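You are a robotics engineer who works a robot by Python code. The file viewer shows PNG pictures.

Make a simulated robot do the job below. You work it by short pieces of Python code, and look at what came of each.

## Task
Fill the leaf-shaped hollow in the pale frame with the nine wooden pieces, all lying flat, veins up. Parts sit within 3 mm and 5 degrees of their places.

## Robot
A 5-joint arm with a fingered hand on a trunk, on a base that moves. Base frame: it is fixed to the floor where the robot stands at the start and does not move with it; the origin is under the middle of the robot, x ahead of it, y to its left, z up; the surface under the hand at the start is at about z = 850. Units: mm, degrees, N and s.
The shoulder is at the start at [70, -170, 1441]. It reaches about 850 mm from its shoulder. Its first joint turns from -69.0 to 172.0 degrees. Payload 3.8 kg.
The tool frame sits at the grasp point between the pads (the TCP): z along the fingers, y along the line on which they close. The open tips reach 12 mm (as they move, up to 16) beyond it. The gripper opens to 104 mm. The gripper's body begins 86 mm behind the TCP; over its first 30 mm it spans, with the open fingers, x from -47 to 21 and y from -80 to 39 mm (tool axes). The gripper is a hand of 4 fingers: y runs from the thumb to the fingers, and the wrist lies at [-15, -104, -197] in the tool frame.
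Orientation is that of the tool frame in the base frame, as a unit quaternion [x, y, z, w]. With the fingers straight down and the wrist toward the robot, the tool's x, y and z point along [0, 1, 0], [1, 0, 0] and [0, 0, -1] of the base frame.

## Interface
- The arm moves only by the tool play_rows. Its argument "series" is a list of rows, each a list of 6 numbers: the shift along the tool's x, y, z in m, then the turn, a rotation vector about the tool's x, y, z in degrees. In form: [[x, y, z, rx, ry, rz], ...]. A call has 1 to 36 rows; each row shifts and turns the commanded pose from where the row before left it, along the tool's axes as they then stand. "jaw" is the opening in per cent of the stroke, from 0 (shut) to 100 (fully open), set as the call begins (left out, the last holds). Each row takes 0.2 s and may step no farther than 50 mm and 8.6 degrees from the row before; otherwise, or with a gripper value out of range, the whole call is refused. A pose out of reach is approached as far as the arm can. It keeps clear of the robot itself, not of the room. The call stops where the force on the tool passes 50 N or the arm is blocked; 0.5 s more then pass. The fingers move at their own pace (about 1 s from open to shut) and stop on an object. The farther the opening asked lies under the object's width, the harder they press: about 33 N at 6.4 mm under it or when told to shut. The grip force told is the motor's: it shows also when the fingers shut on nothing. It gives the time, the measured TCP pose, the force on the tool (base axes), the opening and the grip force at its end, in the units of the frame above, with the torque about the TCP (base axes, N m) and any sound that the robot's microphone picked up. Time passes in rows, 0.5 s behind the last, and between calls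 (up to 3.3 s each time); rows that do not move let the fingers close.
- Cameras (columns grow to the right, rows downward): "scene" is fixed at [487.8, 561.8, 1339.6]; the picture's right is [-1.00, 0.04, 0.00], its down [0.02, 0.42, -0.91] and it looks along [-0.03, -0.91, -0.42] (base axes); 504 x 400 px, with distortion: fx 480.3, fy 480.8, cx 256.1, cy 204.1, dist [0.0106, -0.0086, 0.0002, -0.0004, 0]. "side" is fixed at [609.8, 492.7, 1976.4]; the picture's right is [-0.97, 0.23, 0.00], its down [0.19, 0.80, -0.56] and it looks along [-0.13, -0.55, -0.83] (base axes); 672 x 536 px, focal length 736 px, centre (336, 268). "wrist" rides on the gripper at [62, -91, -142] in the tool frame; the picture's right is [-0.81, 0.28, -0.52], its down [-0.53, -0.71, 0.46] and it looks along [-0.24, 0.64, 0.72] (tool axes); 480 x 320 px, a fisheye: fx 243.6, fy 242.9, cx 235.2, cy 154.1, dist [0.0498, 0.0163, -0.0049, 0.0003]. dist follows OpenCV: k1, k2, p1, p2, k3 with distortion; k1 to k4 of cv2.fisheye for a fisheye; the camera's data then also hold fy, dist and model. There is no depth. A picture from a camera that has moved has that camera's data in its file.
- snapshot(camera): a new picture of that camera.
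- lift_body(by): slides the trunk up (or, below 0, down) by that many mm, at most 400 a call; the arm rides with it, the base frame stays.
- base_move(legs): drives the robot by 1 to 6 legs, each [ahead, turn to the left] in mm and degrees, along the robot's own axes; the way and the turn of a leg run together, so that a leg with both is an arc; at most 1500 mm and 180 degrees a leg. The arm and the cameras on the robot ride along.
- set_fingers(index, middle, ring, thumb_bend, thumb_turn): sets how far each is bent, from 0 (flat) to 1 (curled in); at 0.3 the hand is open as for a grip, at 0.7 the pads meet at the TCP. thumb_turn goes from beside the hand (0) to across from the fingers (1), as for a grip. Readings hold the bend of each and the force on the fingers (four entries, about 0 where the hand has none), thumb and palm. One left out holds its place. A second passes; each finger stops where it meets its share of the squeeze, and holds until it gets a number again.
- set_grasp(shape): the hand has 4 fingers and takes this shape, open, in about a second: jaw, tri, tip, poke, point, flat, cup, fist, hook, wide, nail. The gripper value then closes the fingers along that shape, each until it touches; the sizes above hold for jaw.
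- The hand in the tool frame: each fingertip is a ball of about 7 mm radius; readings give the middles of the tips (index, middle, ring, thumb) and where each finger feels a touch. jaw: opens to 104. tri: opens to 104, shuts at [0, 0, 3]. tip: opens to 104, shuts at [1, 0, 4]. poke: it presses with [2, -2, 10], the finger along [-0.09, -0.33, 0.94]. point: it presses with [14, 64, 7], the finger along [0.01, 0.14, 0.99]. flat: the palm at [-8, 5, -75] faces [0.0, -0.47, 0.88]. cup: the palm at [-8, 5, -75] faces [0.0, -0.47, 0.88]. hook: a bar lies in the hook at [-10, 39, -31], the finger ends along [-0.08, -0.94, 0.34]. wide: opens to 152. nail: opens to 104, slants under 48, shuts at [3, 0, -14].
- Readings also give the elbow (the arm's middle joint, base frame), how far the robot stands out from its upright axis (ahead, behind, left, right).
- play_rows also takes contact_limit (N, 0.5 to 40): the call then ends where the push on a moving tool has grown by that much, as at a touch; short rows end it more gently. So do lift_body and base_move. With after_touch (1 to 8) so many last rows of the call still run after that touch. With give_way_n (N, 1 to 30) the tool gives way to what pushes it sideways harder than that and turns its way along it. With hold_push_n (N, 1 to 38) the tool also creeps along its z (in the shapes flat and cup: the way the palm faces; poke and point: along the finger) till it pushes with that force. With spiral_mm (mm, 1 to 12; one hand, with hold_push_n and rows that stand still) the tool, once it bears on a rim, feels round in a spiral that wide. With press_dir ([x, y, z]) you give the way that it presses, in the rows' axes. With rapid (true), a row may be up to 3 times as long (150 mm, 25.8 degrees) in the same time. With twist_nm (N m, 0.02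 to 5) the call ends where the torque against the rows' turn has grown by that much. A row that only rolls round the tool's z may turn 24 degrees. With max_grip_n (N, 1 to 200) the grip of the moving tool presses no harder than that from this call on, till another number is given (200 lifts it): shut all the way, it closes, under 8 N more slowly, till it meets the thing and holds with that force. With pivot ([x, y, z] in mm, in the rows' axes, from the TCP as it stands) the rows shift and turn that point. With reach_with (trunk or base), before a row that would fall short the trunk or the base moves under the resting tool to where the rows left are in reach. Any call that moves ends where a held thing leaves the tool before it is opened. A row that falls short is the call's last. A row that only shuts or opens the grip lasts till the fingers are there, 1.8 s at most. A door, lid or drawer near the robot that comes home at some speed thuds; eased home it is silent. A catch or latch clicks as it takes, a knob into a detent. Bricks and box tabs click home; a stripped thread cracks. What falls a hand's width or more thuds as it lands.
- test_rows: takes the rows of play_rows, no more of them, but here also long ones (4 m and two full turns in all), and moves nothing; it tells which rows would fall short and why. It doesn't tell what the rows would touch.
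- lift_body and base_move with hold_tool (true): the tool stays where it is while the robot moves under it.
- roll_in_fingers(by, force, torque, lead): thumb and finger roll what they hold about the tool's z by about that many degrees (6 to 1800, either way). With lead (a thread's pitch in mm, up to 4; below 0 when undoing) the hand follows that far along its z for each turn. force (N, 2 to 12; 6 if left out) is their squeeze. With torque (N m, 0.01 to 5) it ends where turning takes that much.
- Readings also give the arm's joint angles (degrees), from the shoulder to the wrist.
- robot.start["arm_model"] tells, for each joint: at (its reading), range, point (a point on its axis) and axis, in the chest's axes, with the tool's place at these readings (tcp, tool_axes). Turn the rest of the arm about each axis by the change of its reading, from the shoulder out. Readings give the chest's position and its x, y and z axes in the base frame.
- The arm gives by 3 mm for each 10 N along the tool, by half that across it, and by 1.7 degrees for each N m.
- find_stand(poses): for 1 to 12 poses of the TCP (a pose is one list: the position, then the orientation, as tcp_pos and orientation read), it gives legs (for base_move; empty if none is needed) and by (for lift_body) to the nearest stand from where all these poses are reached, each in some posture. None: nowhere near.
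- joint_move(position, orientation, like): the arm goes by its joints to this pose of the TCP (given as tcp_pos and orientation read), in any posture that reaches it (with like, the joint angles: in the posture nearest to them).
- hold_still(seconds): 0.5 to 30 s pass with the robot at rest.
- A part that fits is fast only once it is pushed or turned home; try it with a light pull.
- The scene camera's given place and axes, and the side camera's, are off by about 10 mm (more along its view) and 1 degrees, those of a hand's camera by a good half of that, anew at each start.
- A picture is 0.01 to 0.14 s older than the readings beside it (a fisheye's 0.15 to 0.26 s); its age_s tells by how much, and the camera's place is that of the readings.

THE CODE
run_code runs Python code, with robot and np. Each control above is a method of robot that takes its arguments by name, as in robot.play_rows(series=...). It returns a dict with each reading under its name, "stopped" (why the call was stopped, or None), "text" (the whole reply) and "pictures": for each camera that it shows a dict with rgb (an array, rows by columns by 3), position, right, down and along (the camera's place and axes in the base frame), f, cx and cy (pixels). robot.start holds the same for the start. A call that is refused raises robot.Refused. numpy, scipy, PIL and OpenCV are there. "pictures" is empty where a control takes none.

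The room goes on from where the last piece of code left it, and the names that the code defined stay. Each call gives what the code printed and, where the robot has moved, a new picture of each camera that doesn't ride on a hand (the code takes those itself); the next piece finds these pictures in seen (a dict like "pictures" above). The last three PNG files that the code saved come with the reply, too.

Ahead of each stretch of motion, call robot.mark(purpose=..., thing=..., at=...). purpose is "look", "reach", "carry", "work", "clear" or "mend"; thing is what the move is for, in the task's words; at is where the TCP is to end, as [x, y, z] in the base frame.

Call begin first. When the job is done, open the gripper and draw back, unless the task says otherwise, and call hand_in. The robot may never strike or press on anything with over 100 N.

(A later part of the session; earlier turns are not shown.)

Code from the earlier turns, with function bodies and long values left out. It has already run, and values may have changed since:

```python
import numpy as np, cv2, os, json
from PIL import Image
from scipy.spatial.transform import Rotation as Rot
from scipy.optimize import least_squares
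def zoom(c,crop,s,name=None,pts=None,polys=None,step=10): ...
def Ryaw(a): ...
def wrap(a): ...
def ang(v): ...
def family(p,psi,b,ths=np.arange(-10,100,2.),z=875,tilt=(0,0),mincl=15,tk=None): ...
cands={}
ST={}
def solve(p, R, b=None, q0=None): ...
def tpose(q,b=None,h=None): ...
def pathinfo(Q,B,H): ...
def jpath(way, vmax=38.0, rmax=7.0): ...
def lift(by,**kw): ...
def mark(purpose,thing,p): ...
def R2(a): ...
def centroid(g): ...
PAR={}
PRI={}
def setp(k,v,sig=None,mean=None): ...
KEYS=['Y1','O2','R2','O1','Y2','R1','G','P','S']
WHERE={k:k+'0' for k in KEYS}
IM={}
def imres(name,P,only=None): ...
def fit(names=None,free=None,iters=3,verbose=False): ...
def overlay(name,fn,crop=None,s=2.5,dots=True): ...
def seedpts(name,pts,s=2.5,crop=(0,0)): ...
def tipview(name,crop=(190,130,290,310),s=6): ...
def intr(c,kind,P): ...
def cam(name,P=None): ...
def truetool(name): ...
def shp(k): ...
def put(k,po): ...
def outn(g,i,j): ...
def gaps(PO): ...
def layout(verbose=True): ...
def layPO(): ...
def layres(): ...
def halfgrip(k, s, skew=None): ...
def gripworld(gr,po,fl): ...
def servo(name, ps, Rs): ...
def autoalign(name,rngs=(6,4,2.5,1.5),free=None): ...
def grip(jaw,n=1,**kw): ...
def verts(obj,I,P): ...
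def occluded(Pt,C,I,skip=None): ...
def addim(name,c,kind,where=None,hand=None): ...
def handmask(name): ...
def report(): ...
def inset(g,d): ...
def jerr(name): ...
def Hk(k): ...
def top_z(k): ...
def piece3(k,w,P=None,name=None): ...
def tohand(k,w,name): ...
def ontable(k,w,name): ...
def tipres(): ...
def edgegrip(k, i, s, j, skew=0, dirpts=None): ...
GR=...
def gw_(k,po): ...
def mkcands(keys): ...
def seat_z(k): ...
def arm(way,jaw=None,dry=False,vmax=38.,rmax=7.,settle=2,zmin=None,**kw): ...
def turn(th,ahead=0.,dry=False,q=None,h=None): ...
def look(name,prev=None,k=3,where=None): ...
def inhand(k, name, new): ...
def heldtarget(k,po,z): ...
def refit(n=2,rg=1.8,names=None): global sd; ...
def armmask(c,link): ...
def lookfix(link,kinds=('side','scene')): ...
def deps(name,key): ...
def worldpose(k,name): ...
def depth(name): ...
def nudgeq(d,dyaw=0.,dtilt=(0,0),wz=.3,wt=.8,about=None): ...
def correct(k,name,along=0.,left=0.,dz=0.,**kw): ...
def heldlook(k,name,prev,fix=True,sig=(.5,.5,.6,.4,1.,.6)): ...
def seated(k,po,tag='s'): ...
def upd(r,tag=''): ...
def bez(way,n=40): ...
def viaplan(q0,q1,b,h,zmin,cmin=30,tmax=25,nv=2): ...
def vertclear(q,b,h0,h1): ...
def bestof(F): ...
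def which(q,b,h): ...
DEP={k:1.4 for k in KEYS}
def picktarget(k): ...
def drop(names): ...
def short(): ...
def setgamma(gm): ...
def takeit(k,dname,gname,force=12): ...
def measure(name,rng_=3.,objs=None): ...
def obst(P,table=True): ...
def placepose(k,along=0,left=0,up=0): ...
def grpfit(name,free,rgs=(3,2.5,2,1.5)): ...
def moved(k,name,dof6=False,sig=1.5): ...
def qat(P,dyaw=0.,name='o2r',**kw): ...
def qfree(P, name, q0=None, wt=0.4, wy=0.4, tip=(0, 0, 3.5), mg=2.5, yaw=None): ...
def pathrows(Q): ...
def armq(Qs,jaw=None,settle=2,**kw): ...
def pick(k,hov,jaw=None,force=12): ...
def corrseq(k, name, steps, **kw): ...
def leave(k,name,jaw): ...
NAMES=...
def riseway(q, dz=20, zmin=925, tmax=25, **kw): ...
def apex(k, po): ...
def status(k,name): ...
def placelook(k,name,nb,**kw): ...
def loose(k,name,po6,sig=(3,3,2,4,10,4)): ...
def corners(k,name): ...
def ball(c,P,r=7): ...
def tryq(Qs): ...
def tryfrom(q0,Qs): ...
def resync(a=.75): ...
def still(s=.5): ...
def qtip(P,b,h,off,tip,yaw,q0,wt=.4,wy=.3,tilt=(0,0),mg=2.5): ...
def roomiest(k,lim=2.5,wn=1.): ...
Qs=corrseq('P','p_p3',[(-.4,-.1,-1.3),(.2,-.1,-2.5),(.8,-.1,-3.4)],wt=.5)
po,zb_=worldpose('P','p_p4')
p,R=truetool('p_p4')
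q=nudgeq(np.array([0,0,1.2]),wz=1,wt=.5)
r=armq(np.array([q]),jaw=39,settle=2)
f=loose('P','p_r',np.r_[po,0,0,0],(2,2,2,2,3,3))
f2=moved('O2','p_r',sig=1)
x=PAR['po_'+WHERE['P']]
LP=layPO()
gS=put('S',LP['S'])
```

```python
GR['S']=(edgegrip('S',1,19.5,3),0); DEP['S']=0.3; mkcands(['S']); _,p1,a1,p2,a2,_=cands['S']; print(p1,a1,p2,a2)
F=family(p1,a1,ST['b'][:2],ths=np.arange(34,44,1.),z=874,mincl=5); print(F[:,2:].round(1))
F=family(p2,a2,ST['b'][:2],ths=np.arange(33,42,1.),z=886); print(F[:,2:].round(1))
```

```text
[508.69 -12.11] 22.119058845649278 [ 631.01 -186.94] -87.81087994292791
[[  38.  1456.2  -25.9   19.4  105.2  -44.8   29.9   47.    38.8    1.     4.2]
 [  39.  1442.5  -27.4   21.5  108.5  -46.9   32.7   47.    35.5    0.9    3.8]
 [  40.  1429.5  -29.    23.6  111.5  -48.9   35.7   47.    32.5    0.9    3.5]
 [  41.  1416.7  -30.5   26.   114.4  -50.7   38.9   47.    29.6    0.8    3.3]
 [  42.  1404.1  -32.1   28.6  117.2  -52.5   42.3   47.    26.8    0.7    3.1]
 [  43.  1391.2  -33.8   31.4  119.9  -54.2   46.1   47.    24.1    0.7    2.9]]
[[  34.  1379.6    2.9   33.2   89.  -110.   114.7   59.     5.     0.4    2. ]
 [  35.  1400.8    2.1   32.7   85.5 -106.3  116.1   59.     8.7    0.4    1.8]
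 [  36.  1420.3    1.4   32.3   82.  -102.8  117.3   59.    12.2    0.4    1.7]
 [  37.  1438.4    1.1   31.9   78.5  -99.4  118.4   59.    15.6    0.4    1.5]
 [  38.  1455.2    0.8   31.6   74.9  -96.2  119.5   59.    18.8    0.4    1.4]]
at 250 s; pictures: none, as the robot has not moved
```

```python
ps,Rs=picktarget('S'); bb=np.r_[ST['b'][:2],38.3]; qq,pz=solve(ps,Rs,bb,[-26.3,20,106,-45.4,30.7]); print(ps,qq,ps[2]-pz)
lift(27.); look('s_a'); resync()
way=viaplan(ST['q'],qq,ST['b'],ST['h'],922,tmax=30,nv=3); Q,W,cl=arm(way,dry=True); print(np.c_[W,cl].round(0)[::2]); turn(38.3,dry=True,q=qq)
autoalign('s_a',(4,3,2,1.5)); lookfix('s_a'); fs=[moved(k,'s_a',sig=1.) for k in ('Y1','O2','R2','O1','Y2','R1','G','P')]; grpfit('s_a',fs,(2.5,2,1.5))
for k in ('Y1','O2','R2','O1','Y2','R1','G','P'): status(k,'s_a')
overlay('s_a','a.png',(0,60,300,320),4)
```

```text
[508.69 -12.11 873.7 ] [-26.34  20.04 106.2  -45.47  30.7 ] 1451.6926763075508
t 251.1 stop None | tcp(t) [ 652.7 -142.   909.9] yaw -140.32 tilt [0.75 0.34] | q [ 41.   21.6  18.6 -94.5 152.6] h 1483.6 b [72.94  4.13 31.51] | F [-0.1, -0.4, -0.4] gap 40.0 grip 0.1
resync [ 41.    21.6   18.58 -94.47 152.6 ]
  via: clear 61 z 906..935 tilt 15 length 230 (direct 168) rows 25
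arm: 25 rows, clearance 61, tcp z 906..935, tilt max 15, end [503.7 -63.6 905.6]
[[ 653. -142.  912.   78.]
 [ 662. -139.  925.   67.]
 [ 669. -131.  934.   61.]
 [ 669. -124.  932.   70.]
 [ 664. -117.  927.   89.]
 [ 656. -110.  923.   91.]
 [ 646. -103.  922.   89.]
 [ 633.  -97.  923.   90.]
 [ 618.  -89.  927.   95.]
 [ 599.  -81.  932.  101.]
 [ 577.  -73.  935.  105.]
 [ 548.  -66.  931.  103.]
 [ 513.  -63.  913.   86.]]
turn 6.8: clearance 79, tcp [504. -64. 906.] [509. -12. 906.]
s_a n 544 med px 0.15 e [-1.47  0.02 -0.19  0.2   0.08 -0.01]
Y1 off place: along 0.89 left -0.10 turn 0.79 | underside over rim [-7.7 -7.7 -7.7 -7.7]
   wall {1: [0.3, 1.0], 2: [0.2, 0.4]} neighbours {('Y1', 'O2'): [-0.3, 1.6], ('R2', 'Y1'): [1.6, 2.6]}
   apex 0.4
O2 off place: along 0.70 left -0.93 turn 1.81 | underside over rim [-7.7 -7.7 -7.7 -7.7]
   wall {1: [2.0, 1.0], 2: [0.7, -0.1]} neighbours {('Y1', 'O2'): [-0.3, 1.6], ('O2', 'P'): [4.5, 2.7]}
   apex 2.4
R2 off place: along 0.72 left -0.32 turn 0.08 | underside over rim [-7.7 -7.7 -7.7 -7.7]
   wall {1: [1.1, 1.2], 2: [0.5, 0.5]} neighbours {('O1', 'R2'): [-0.5, 1.8], ('R2', 'Y1'): [1.6, 2.6]}
   apex 1.0
O1 off place: along 0.74 left 0.54 turn -1.00 | underside over rim [-7.7 -7.7 -7.7 -7.7]
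   wall {1: [1.8, 1.1], 2: [0.5, -0.2]} neighbours {('O1', 'R2'): [-0.5, 1.8], ('O1', 'Y2'): [1.3, 2.2]}
   apex 2.0
Y2 off place: along -0.39 left -0.14 turn -1.71 | underside over rim [-7.7 -7.7 -7.7 -7.7]
   wall {1: [0.9, 1.7], 2: [1.3, 2.3]} neighbours {('Y2', 'R1'): [-0.1, 0.6], ('O1', 'Y2'): [1.3, 2.2]}
   apex 1.3
R1 off place: along -0.44 left 1.10 turn -2.08 | underside over rim [-7.7 -7.7 -7.7 -7.7]
   wall {1: [2.4, 1.3], 2: [1.6, 0.1]} neighbours {('Y2', 'R1'): [-0.1, 0.6], ('R1', 'G'): [1.3, 1.9]}
   apex 1.9
G off place: along -0.39 left 0.81 turn -2.41 | underside over rim [-7.7 -7.7 -7.7 -7.7 -7.7 -7.7]
   wall {1: [2.4, 0.5], 2: [2.3, 0.2], 3: [1.2, 0.4], 4: [0.5, -0.3]} neighbours {('R1', 'G'): [1.3, 1.9]}
P off place: along 0.06 left 0.11 turn -0.78 | underside over rim [-7.7 -7.7 -7.7 -7.7 -7.7 -7.7]
   wall {1: [0.6, 0.9], 2: [0.4, 1.0], 3: [0.4, 0.6], 4: [0.7, 0.9]} neighbours {('O2', 'P'): [4.5, 2.7]}
at 251 s; pictures: scene, side, a.png
```

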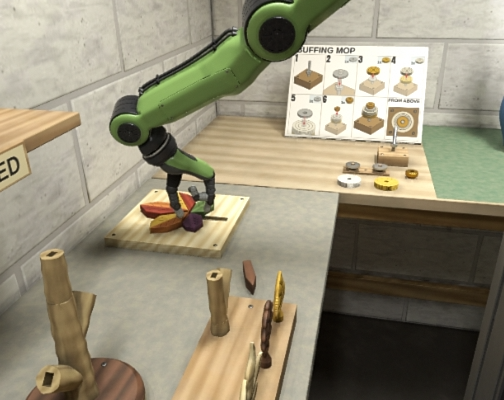

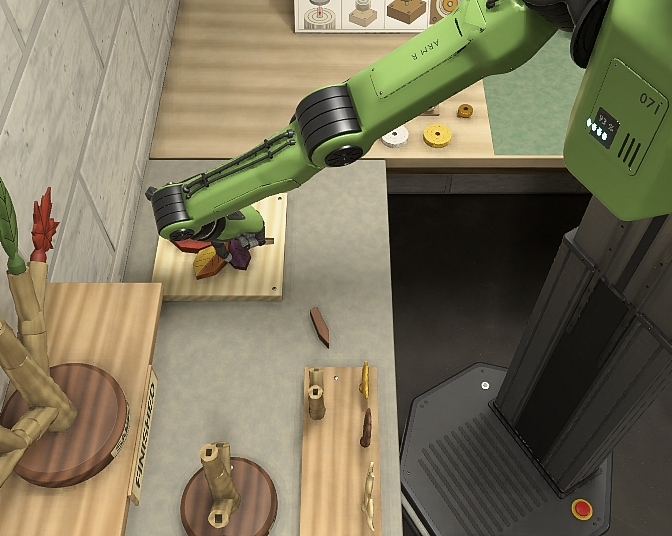

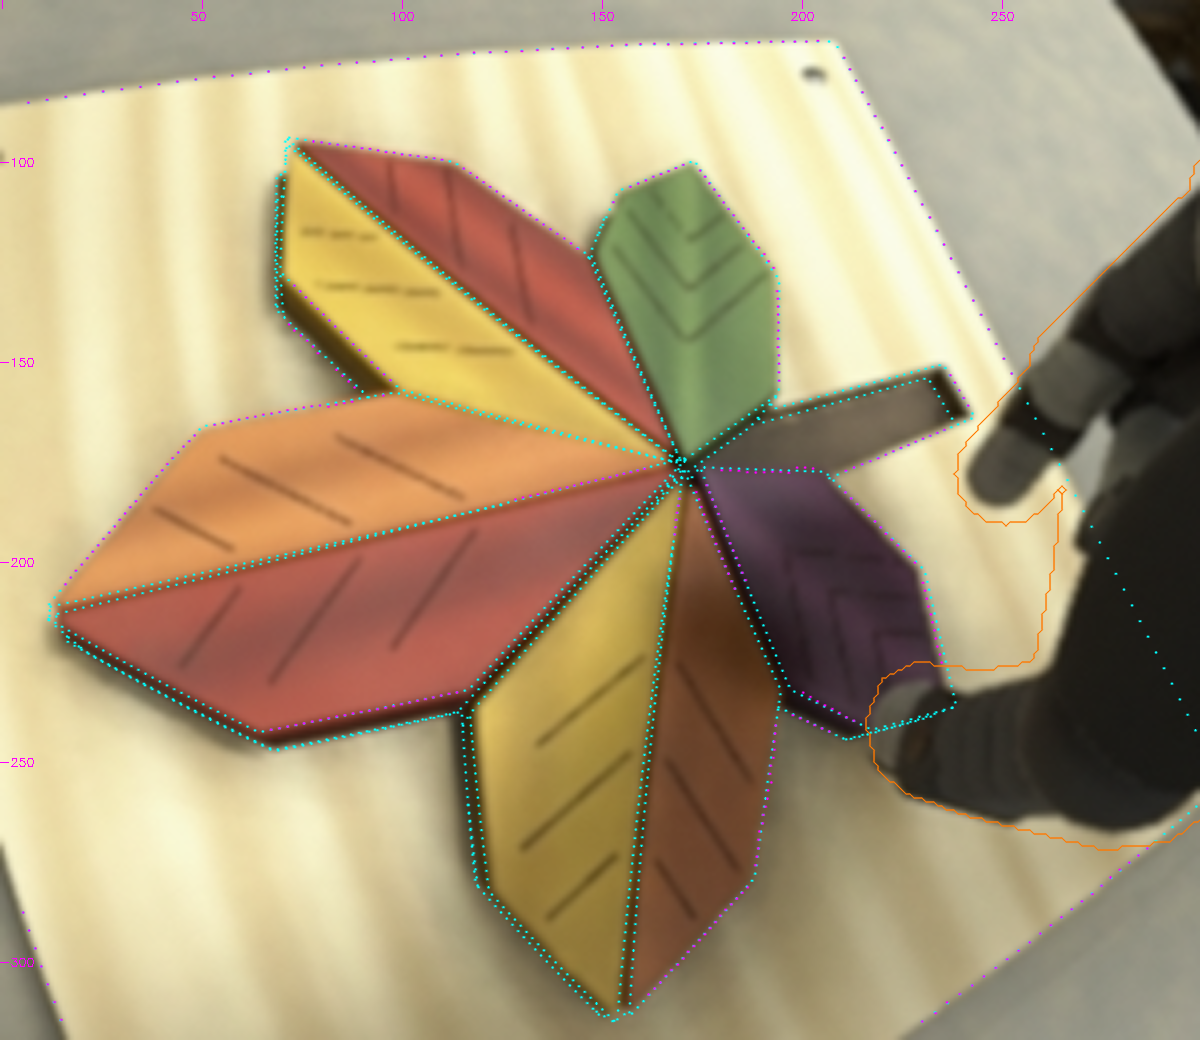

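```python
import inspect
Q,W,cl=arm(way,dry=True)
print(np.c_[W.round(0),cl.round(0)])
turn(38.3,dry=True,q=qq)
print(tpose(qq,np.r_[ST['b'][:2],38.3])[0], ang(tpose(qq,np.r_[ST['b'][:2],38.3])[1][:,1]))
overlay('s_a_side','a.png',s=1.6)
```

```text
arm: 25 rows, clearance 61, tcp z 906..935, tilt max 15, end [503.7 -63.6 905.6]
[[ 653. -142.  912.   78.]
 [ 656. -141.  917.   73.]
 [ 662. -139.  925.   67.]
 [ 667. -135.  931.   62.]
 [ 669. -131.  934.   61.]
 [ 670. -127.  934.   64.]
 [ 669. -124.  932.   70.]
 [ 667. -120.  930.   79.]
 [ 664. -117.  927.   89.]
 [ 661. -113.  925.   94.]
 [ 656. -110.  923.   91.]
 [ 652. -107.  922.   90.]
 [ 646. -103.  922.   89.]
 [ 640. -100.  922.   89.]
 [ 633.  -97.  923.   90.]
 [ 626.  -93.  925.   92.]
 [ 618.  -89.  927.   95.]
 [ 609.  -85.  929.   98.]
 [ 599.  -81.  932.  101.]
 [ 589.  -77.  934.  103.]
 [ 577.  -73.  935.  105.]
 [ 564.  -69.  934.  106.]
 [ 548.  -66.  931.  103.]
 [ 529.  -64.  923.   95.]
 [ 513.  -63.  913.   86.]
 [ 504.  -64.  906.   79.]]
turn 6.8: clearance 79, tcp [504. -64. 906.] [509. -12. 906.]
[508.72 -12.21 905.61] 22.11905884564927
at 251 s; pictures: scene, side, a.png
```

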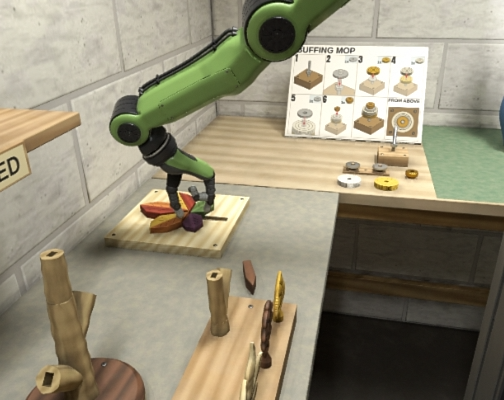

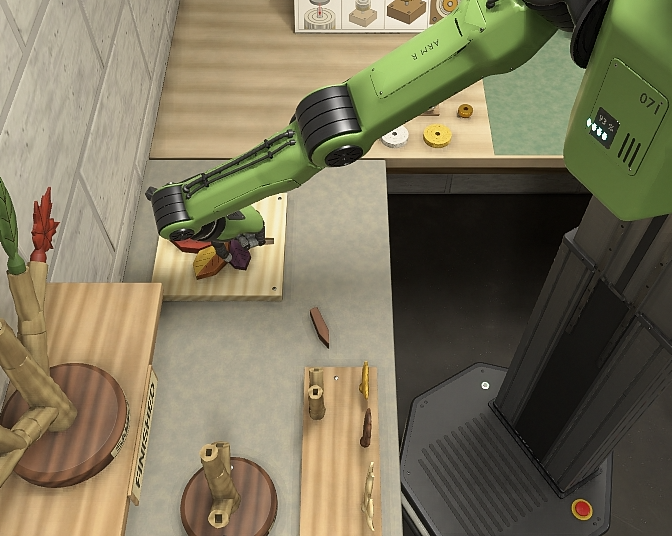

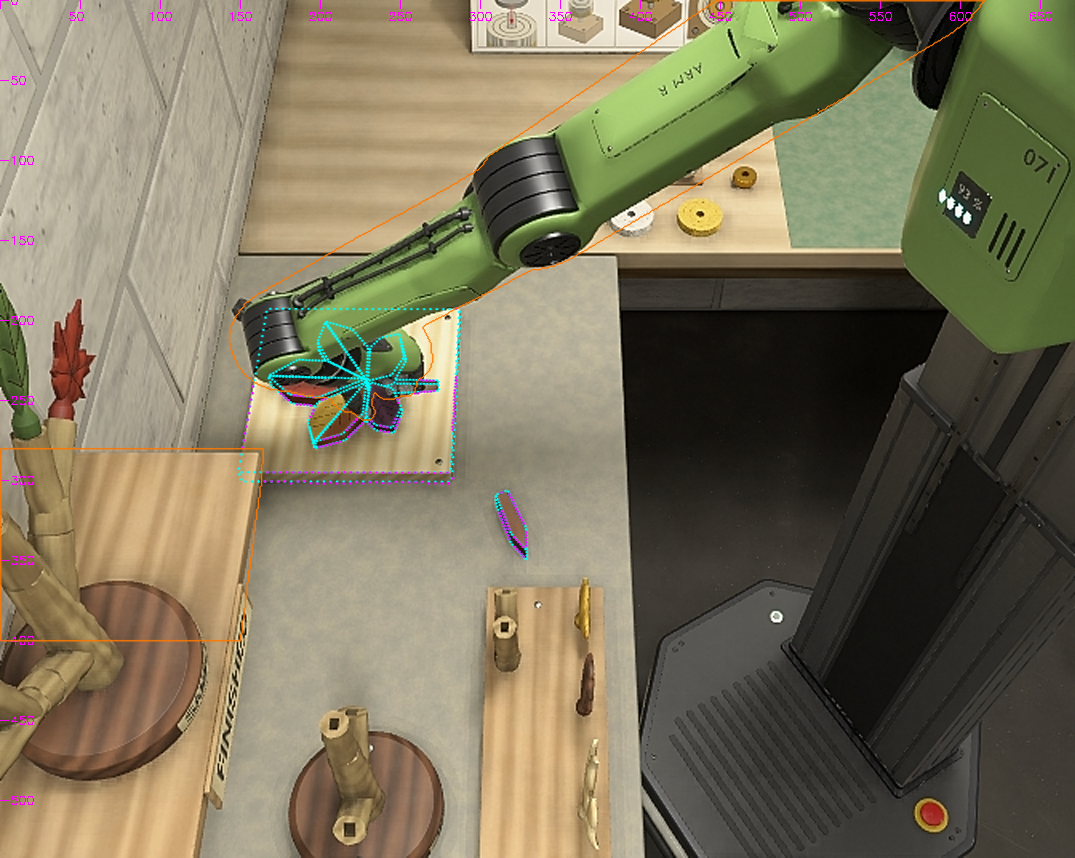

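```python
mark('reach',NAMES['S'],ps)
arm(way,settle=0)
turn(38.3)
look('s_b'); autoalign('s_b')
print(truetool('s_b')[0], ps)
overlay('s_b','a.png',s=2.5)
```

```text
arm: 25 rows, clearance 61, tcp z 906..935, tilt max 15, end [503.7 -63.6 905.6]
t 256.4 stop None | tcp(t) [503.1 -63.5 904. ] yaw 15.33 tilt [-0.33  0.16] | q [-26.5  20.1 106.2 -45.   30.8] h 1483.6 b [72.89  4.09 31.51] | F [0.4, -0.2, -0.5] gap 40.0 grip 0.0
   q err [-0.16  0.06  0.    0.47  0.1 ]
turn 6.8: clearance 79, tcp [504. -64. 906.] [509. -12. 906.]
t 257.6 stop None | tcp(t) [509.  -14.2 904.3] yaw 22.07 tilt [-0.17  0.15] | q [-26.5  20.1 106.2 -45.1  30.9] h 1482.6 b [72.7   3.34 38.34] | F [-0.2, -0.3, 0.0] gap 40.0 grip 0.0
s_b n 139 med px 0.12 e [ 0.21  2.18  0.74 -0.   -0.01  0.21]
[508.81 -11.28 904.92] [508.69 -12.11 873.7 ]
at 258 s; pictures: scene, side, a.png
```

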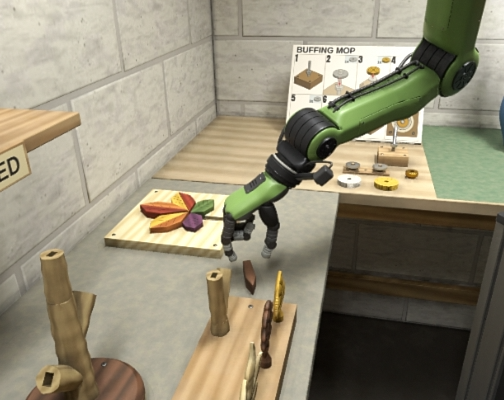

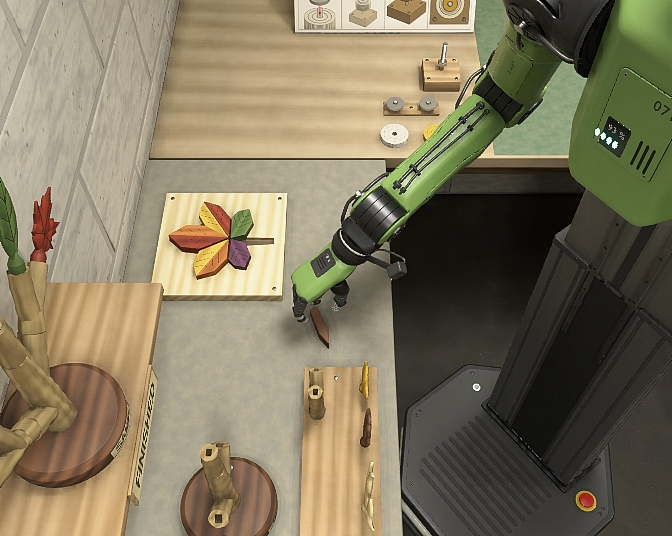

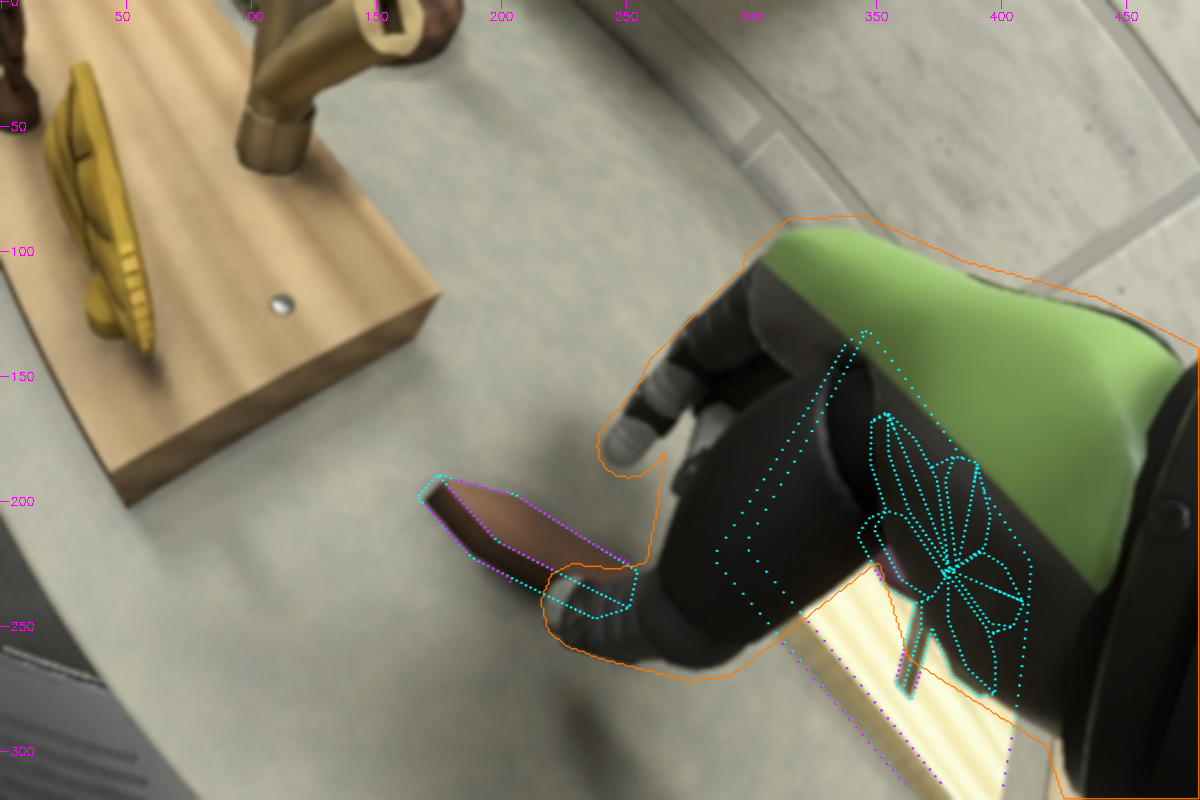

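```python
c=IM['s_b']['c']
im=zoom(c,(155,175,275,260),9,step=20)
Image.fromarray(np.clip((im/255.)**.7*300,0,255).astype(np.uint8)).save('a.png')
lookfix('s_b')
overlay('s_b_side','b.png',crop=(150,180,350,360),s=5)
zoom(IM['s_b_side']['c'],(150,180,350,360),5,'c.png',step=50)
print(shp('S'),PAR['tb'])
```

```text
Traceback (most recent call last):
  File "code170", line 5, in <module>
    overlay('s_b_side','b.png',crop=(150,180,350,360),s=5)
    ~~~~~~~^^^^^^^^^^^^^^^^^^^^^^^^^^^^^^^^^^^^^^^^^^^^^^^
  File "code21", line 194, in overlay
    for obj,a,b,ty,t,u,nr,Lp in I['segs']:
                                ~^^^^^^^^
KeyError: 'segs'
at 258 s; pictures: a.png
```

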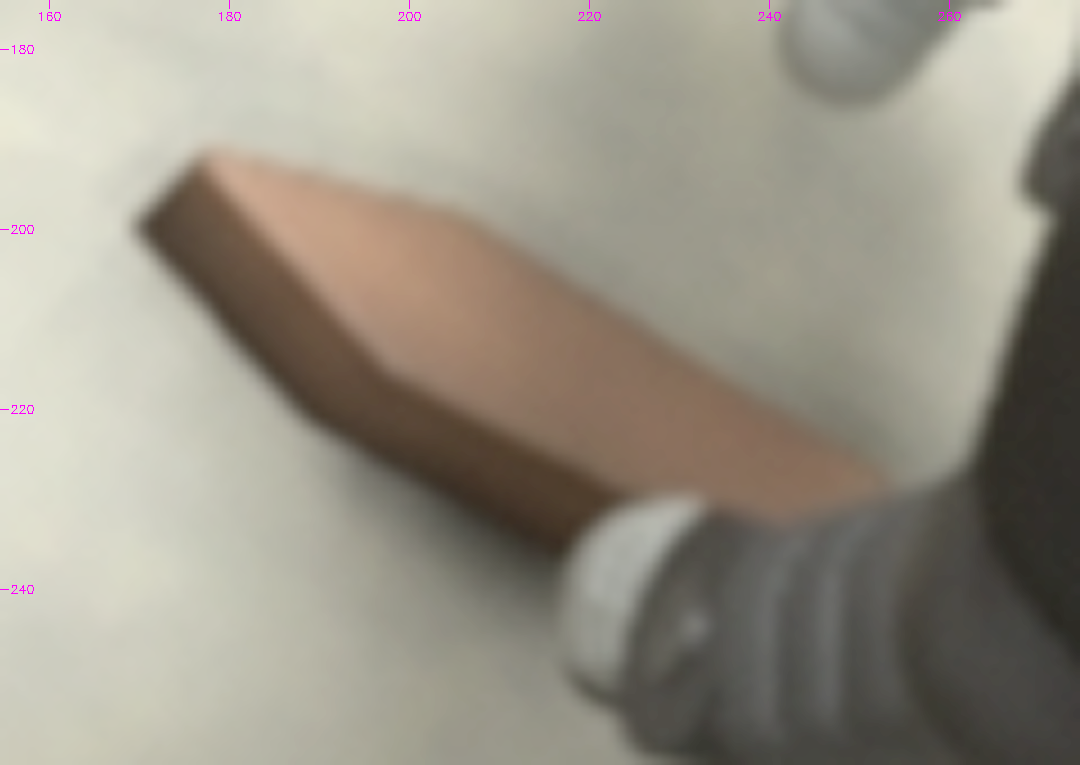

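```python
print(shp('S'),PAR['tb'])
measure('s_b_side',2); measure('s_b_scene',2)
overlay('s_b_side','b.png',crop=(150,180,350,360),s=5)
zoom(IM['s_b_side']['c'],(150,180,350,360),5,'c.png',step=50)
overlay('s_b','a.png',crop=(155,175,275,260),s=9)
```

```text
[[-42.28   0.31]
 [-17.22   8.7 ]
 [ 34.14   7.14]
 [ 35.    -6.86]
 [-16.33  -8.83]] [0.]
at 258 s; pictures: b.png, c.png, a.png
```

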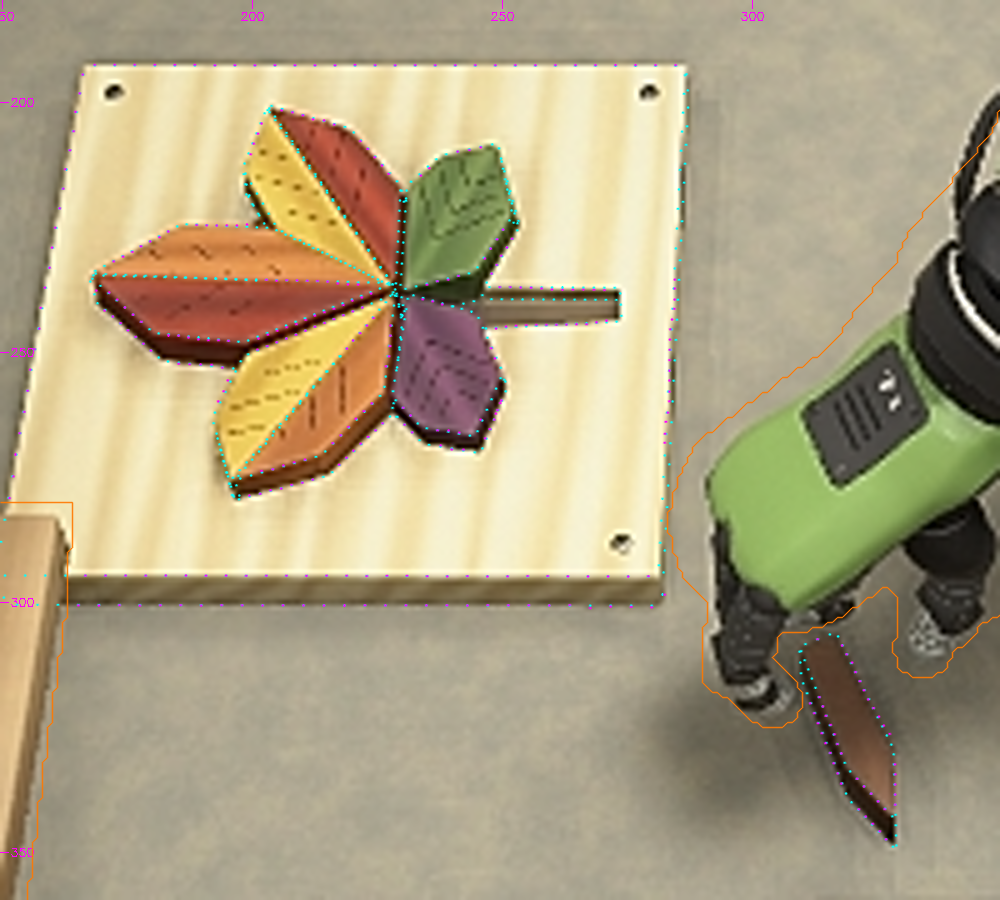

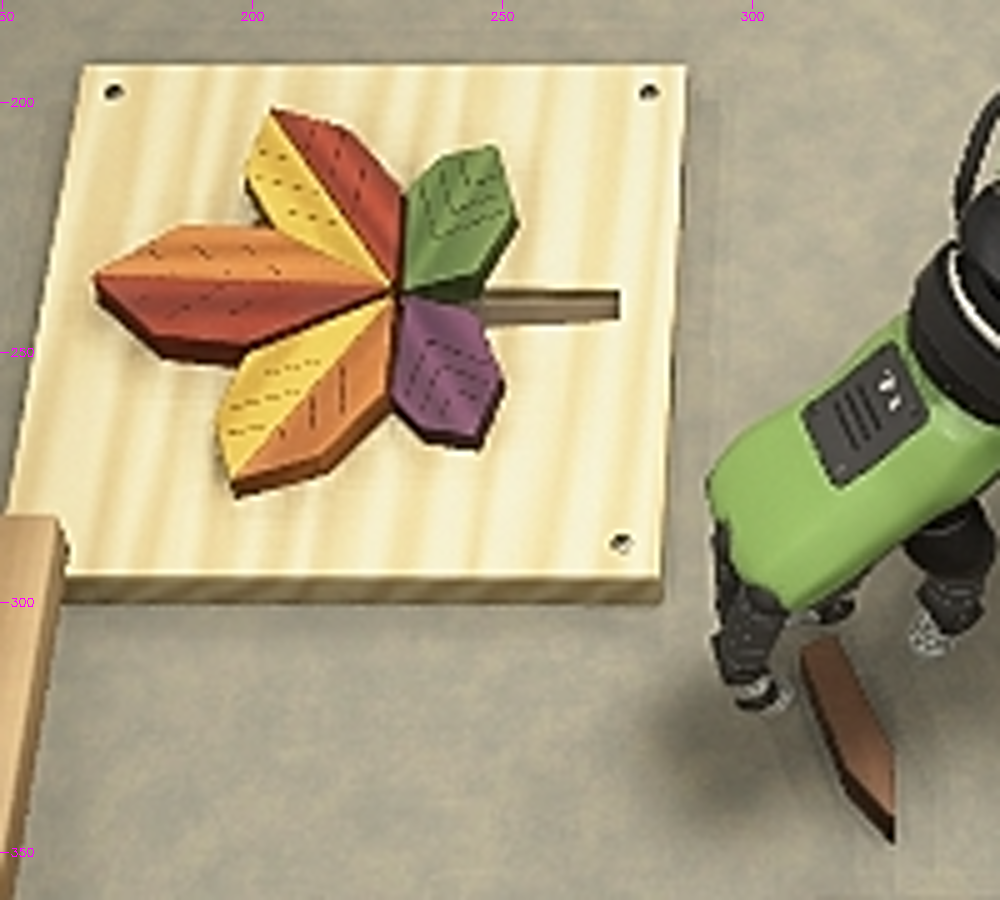

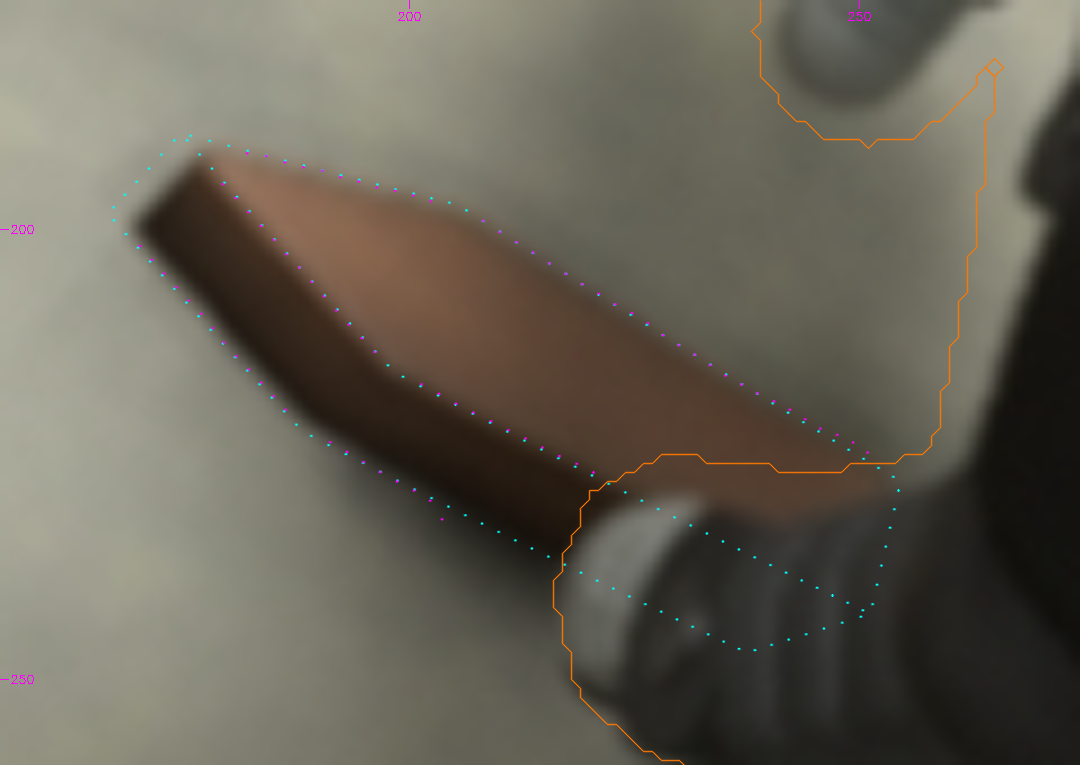

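```python
d=pick('S','s_b')
p,R=truetool(d); print('DEP',p[2]-top_z('S'), p, ps)
overlay(d,'a.png',crop=(120,100,360,300),s=4.5)
```

```text
servo: shift [ -0.12  -0.83 -31.22] turn [-0.2   0.09 -0.18] dq [-0.23  0.38  1.12 -1.15  0.42] arm dz 4.7 trunk -35.9
t 258.6 stop None | tcp(t) [508.4 -14.  873.3] yaw 22.07 tilt [-0.17  0.15] | q [-26.5  20.1 106.1 -45.   30.9] h 1451.6 b [72.26  3.46 38.31] | F [0.6, -0.1, -0.2] gap 40.0 grip 0.0
s_bd n 141 med px 0.14 e [-0.21  0.74  0.69  0.18  0.21  0.1 ]
miss [-0.37 -0.45 -0.73]
DEP 1.0232062463855982 [508.41 -12.63 874.43] [508.69 -12.11 873.7 ]
at 259 s; pictures: scene, side, a.png
```

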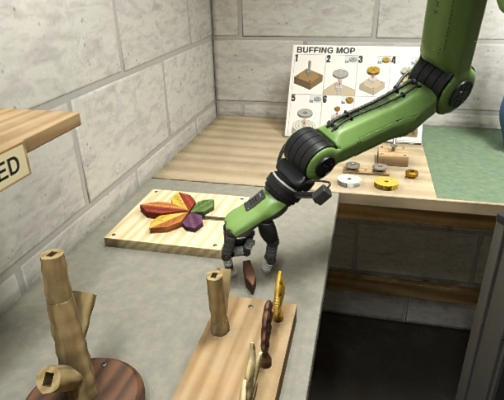

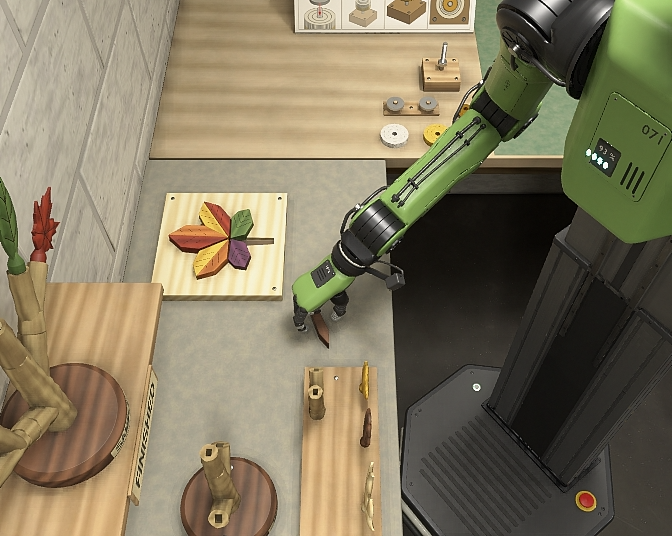

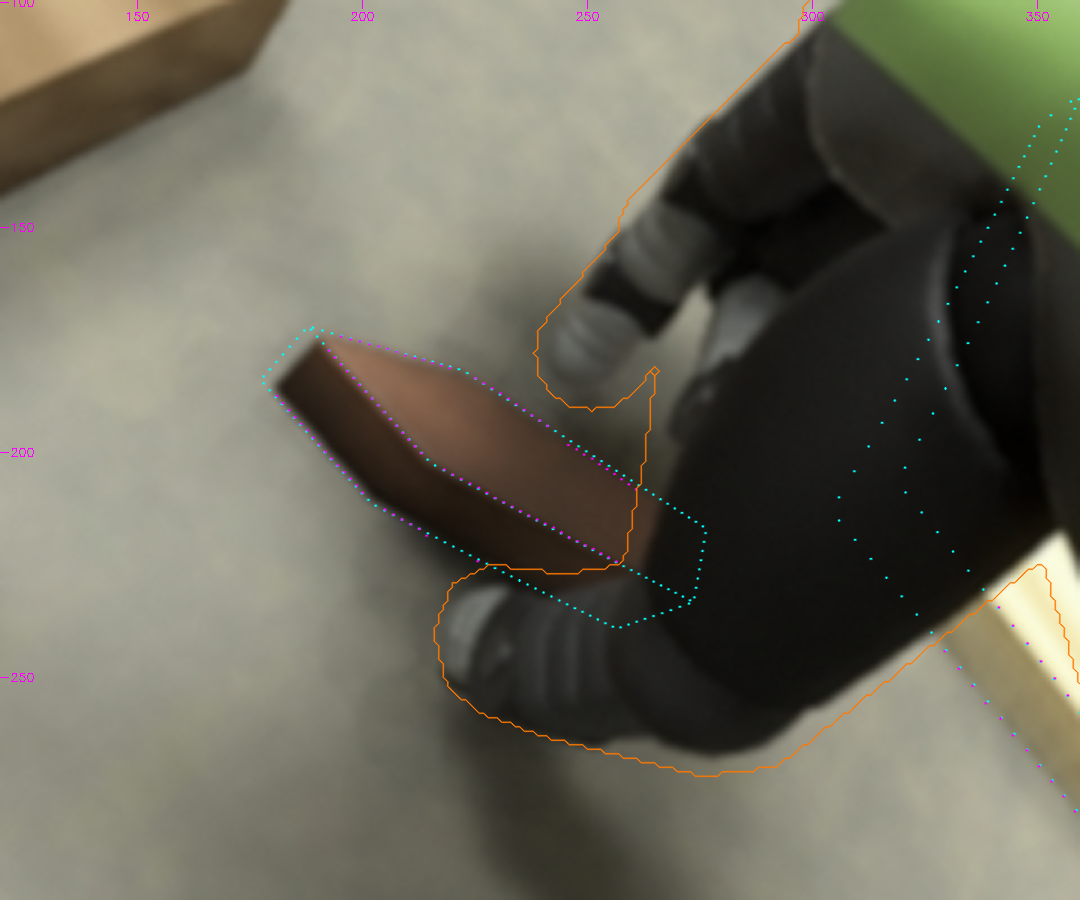

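```python
takeit('S','s_bd','s_g')
overlay('s_g','a.png',crop=(120,100,360,300),s=4.5)
print(ST['q'],ST['qm'])
```

```text
t 260.5 stop None | tcp(t) [508.6 -13.9 872.8] yaw 22.07 tilt [-0.17  0.15] | q [-26.5  20.1 106.  -44.9  30.9] h 1451.6 b [72.11  3.52 38.3 ] | F [0.8, 0.6, 0.1] gap 10.5 grip 12.1
   tips [2.7, 9.8, 4.1] [0.7, -16.4, 2.5] [11.5, 0.0, 0.0, 0.0, 11.5, 0.1] {'touch': [[3.3, 4.7, 4.6], None, None, [0.8, -11.1, 3.4]]}
in hand [ -2.83   3.36 -87.91  -0.22   0.4   -0.21] [0.34 0.17 0.19 0.53 0.34 0.17] e [-0.12  0.16  0.33  0.03  0.12  0.2 ]
[-26.34  20.04 106.2  -45.47  30.7 ] [-26.5  20.1 106.  -44.9  30.9]
at 260 s; pictures: scene, side, a.png
```

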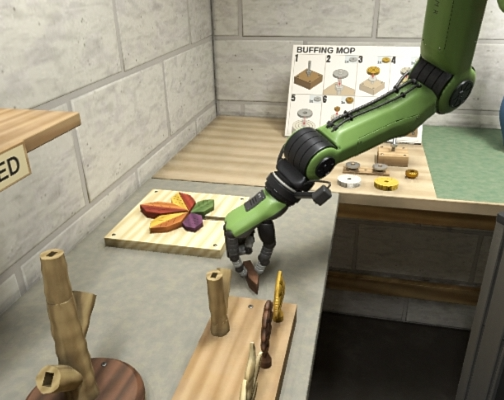

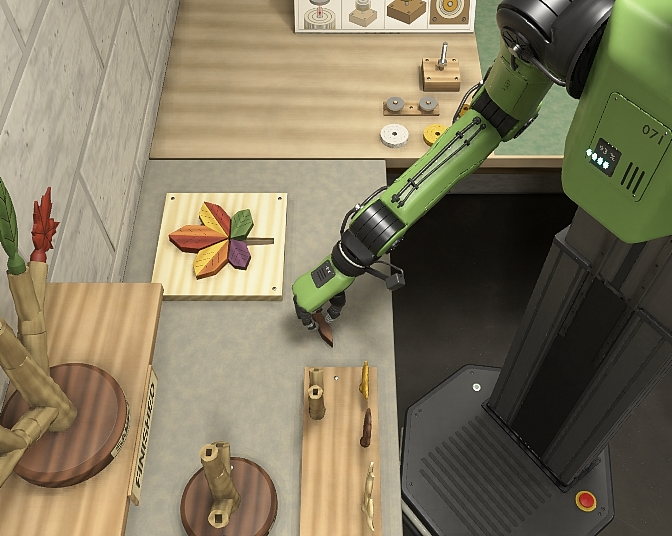

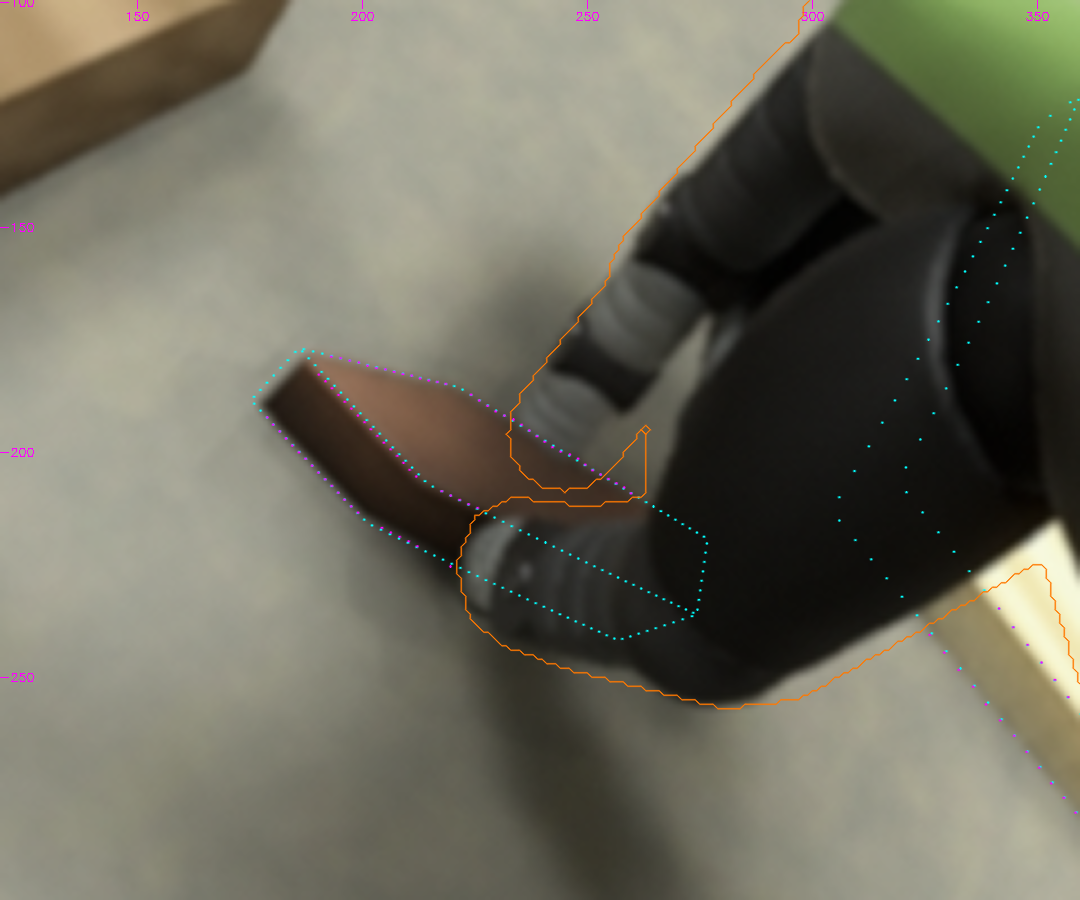

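```python
x=roomiest('S')
pp,Rp=placepose('S',x[0],x[1],0); print(pp,ang(Rp[:,1]),Rot.from_matrix(Rp@Ryaw(ang(Rp[:,1])).T).as_rotvec(degrees=True))
qp,pz=solve(pp,Rp,q0=[0.8,31.6,74,-95,120]); print(qp,'trunk at seat',pp[2]-pz)
print(layPO()['S'], 'zt',PAR['zt'],'H',[ (k,PAR['H_'+k][0].round(1)) for k in KEYS])
resync()
for th in (34,38.3,42,46):
    b=np.r_[ST['b'][:2],th]
    try:
        q_,pz_=solve(pp,Rp,b,q0=qp); print(th,q_.round(1),'trunk',(pp[2]-pz_).round(1),which(q_,b,pp[2]-pz_))
    except AssertionError as ex: print(th,ex)
way=viaplan(ST['q'],qp,ST['b'],1485,930,tmax=12)
Q=jpath([ST['q']]+way); cl,W,tl=pathinfo(Q,ST['b'],1485); print(np.c_[W.round(0),cl.round(0),tl.round(0)])
```

```text
S roomiest [-0.42  0.11 -0.29] gaps [0.8 0.9 1.  1.  0.8 1.  1.9 0.8 0.8 1.1]
[ 630.55 -189.77  885.8 ] -90.1330157587462 [ 0.41 -0.2  -0.  ]
[  2.2   30.72  69.63 -93.15 121.37] trunk at seat 1472.8526834192637
[ 633.5  -186.86 -178.04] zt [851.37] H [('Y1', np.float64(19.3)), ('O2', np.float64(20.1)), ('R2', np.float64(23.7)), ('O1', np.float64(22.4)), ('Y2', np.float64(19.7)), ('R1', np.float64(20.2)), ('G', np.float64(17.5)), ('P', np.float64(17.6)), ('S', np.float64(22.0))]
resync [-26.46  20.08 106.05 -45.04  30.85]
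34 [   3.5   32.4   85.6 -108.   116.6] trunk 1394.1 [(15, [692.0, -100.0, 1029.0], 146), (11, [615.0, -87.0, 1084.0], 158), (12, [615.0, -87.0, 1084.0], 161)]
38.3 [  2.2  30.7  69.6 -93.1 121.4] trunk 1472.9 [(15, [692.0, -100.0, 1029.0], 146), (11, [615.0, -87.0, 1084.0], 158), (12, [615.0, -87.0, 1084.0], 161)]
42 [  3.6  29.7  55.  -81.6 124.1] trunk 1524.2 [(15, [692.0, -100.0, 1029.0], 146), (11, [615.0, -87.0, 1084.0], 158), (12, [615.0, -87.0, 1084.0], 161)]
46 [  7.3  29.2  37.6 -69.4 126. ] trunk 1564.8 [(15, [692.0, -100.0, 1029.0], 146), (11, [615.0, -87.0, 1084.0], 158), (12, [615.0, -87.0, 1084.0], 161)]
  via: clear 71 z 898..968 tilt 5 length 292 (direct 215) rows 19
[[ 508.  -13.  906.   79.    0.]
 [ 514.  -14.  916.   89.    1.]
 [ 528.  -18.  934.  107.    2.]
 [ 546.  -27.  951.  121.    2.]
 [ 560.  -39.  959.  131.    2.]
 [ 573.  -51.  964.  136.    3.]
 [ 585.  -63.  966.  138.    3.]
 [ 595.  -76.  968.  140.    4.]
 [ 604.  -88.  968.  140.    4.]
 [ 613. -100.  968.  138.    4.]
 [ 620. -112.  966.  128.    5.]
 [ 626. -124.  964.  123.    5.]
 [ 630. -135.  961.  121.    4.]
 [ 634. -146.  957.  124.    4.]
 [ 637. -156.  950.  123.    4.]
 [ 638. -165.  942.  115.    3.]
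 [ 638. -174.  931.  104.    2.]
 [ 635. -182.  917.   90.    1.]
 [ 632. -187.  905.   78.    1.]
 [ 631. -190.  898.   71.    0.]]
at 260 s; pictures: none, as the robot has not moved
```

```python
def qsoft(pp,Rp,h,q0,wt=.8,wy=3):
    def f(q):
        p,R=tpose(q,ST['b'],h); return np.r_[(p-pp)*3,Rot.from_matrix(R@Rp.T).as_rotvec(degrees=True)*[wt,wt,wy]]
    s=least_squares(f,q0); e_=f(s.x); print('  q',s.x.round(1),'miss',(e_[:3]/3).round(2),'turned',(e_[3:]/[wt,wt,wy]).round(2)); return s.x
for up in (12,16,20,24,28):
    ph,Rh=placepose('S',3,0,up); qh=qsoft(ph,Rh,1485,qp)
ph,Rh=placepose('S',3,0,24); qh=qsoft(ph-[0,0,.5],Rh,1485,qp)
way=viaplan(ST['q'],qh,ST['b'],1485,930,tmax=12)
Q=jpath([ST['q']]+way); cl,W,tl=pathinfo(Q,ST['b'],1485); print(np.c_[W.round(0),cl.round(0),tl.round(0)])
print(tryq(Q[1:]))
```

```text
q [  1.6  30.7  70.5 -93.5 121.7] miss [ 0.  0. -0.] turned [-0.07 -0.02  0.  ]
  q [  1.3  30.9  71.4 -94.3 121.8] miss [ 0.  0. -0.] turned [-0.33 -0.07  0.  ]
  q [  1.1  31.1  72.4 -95.2 121.8] miss [ 0.  0. -0.] turned [-0.58 -0.13  0.01]
  q [  0.9  31.3  73.4 -96.1 121.9] miss [ 0.    0.01 -0.  ] turned [-0.83 -0.18  0.01]
  q [  0.7  31.5  74.3 -96.9 121.9] miss [ 0.    0.01 -0.01] turned [-1.08 -0.24  0.01]
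  q [  0.9  31.3  73.2 -96.  121.8] miss [ 0.  0. -0.] turned [-0.8  -0.18  0.01]
  via: clear 79 z 906..968 tilt 5 length 281 (direct 213) rows 19
[[ 508.  -13.  906.   79.    0.]
 [ 514.  -14.  917.   90.    1.]
 [ 527.  -17.  934.  106.    2.]
 [ 543.  -27.  951.  119.    2.]
 [ 557.  -38.  959.  131.    3.]
 [ 569.  -50.  963.  135.    3.]
 [ 580.  -62.  966.  137.    4.]
 [ 590.  -75.  967.  139.    4.]
 [ 599.  -87.  968.  139.    4.]
 [ 607. -100.  968.  140.    5.]
 [ 613. -112.  967.  132.    5.]
 [ 619. -124.  965.  126.    5.]
 [ 624. -135.  963.  123.    5.]
 [ 628. -146.  959.  125.    4.]
 [ 630. -156.  955.  128.    4.]
 [ 632. -165.  948.  121.    3.]
 [ 632. -174.  939.  112.    2.]
 [ 631. -182.  926.  100.    1.]
 [ 629. -187.  916.   89.    0.]
 [ 627. -190.  909.   82.    1.]]
every row is in reach
at 260 s; pictures: scene, side
```

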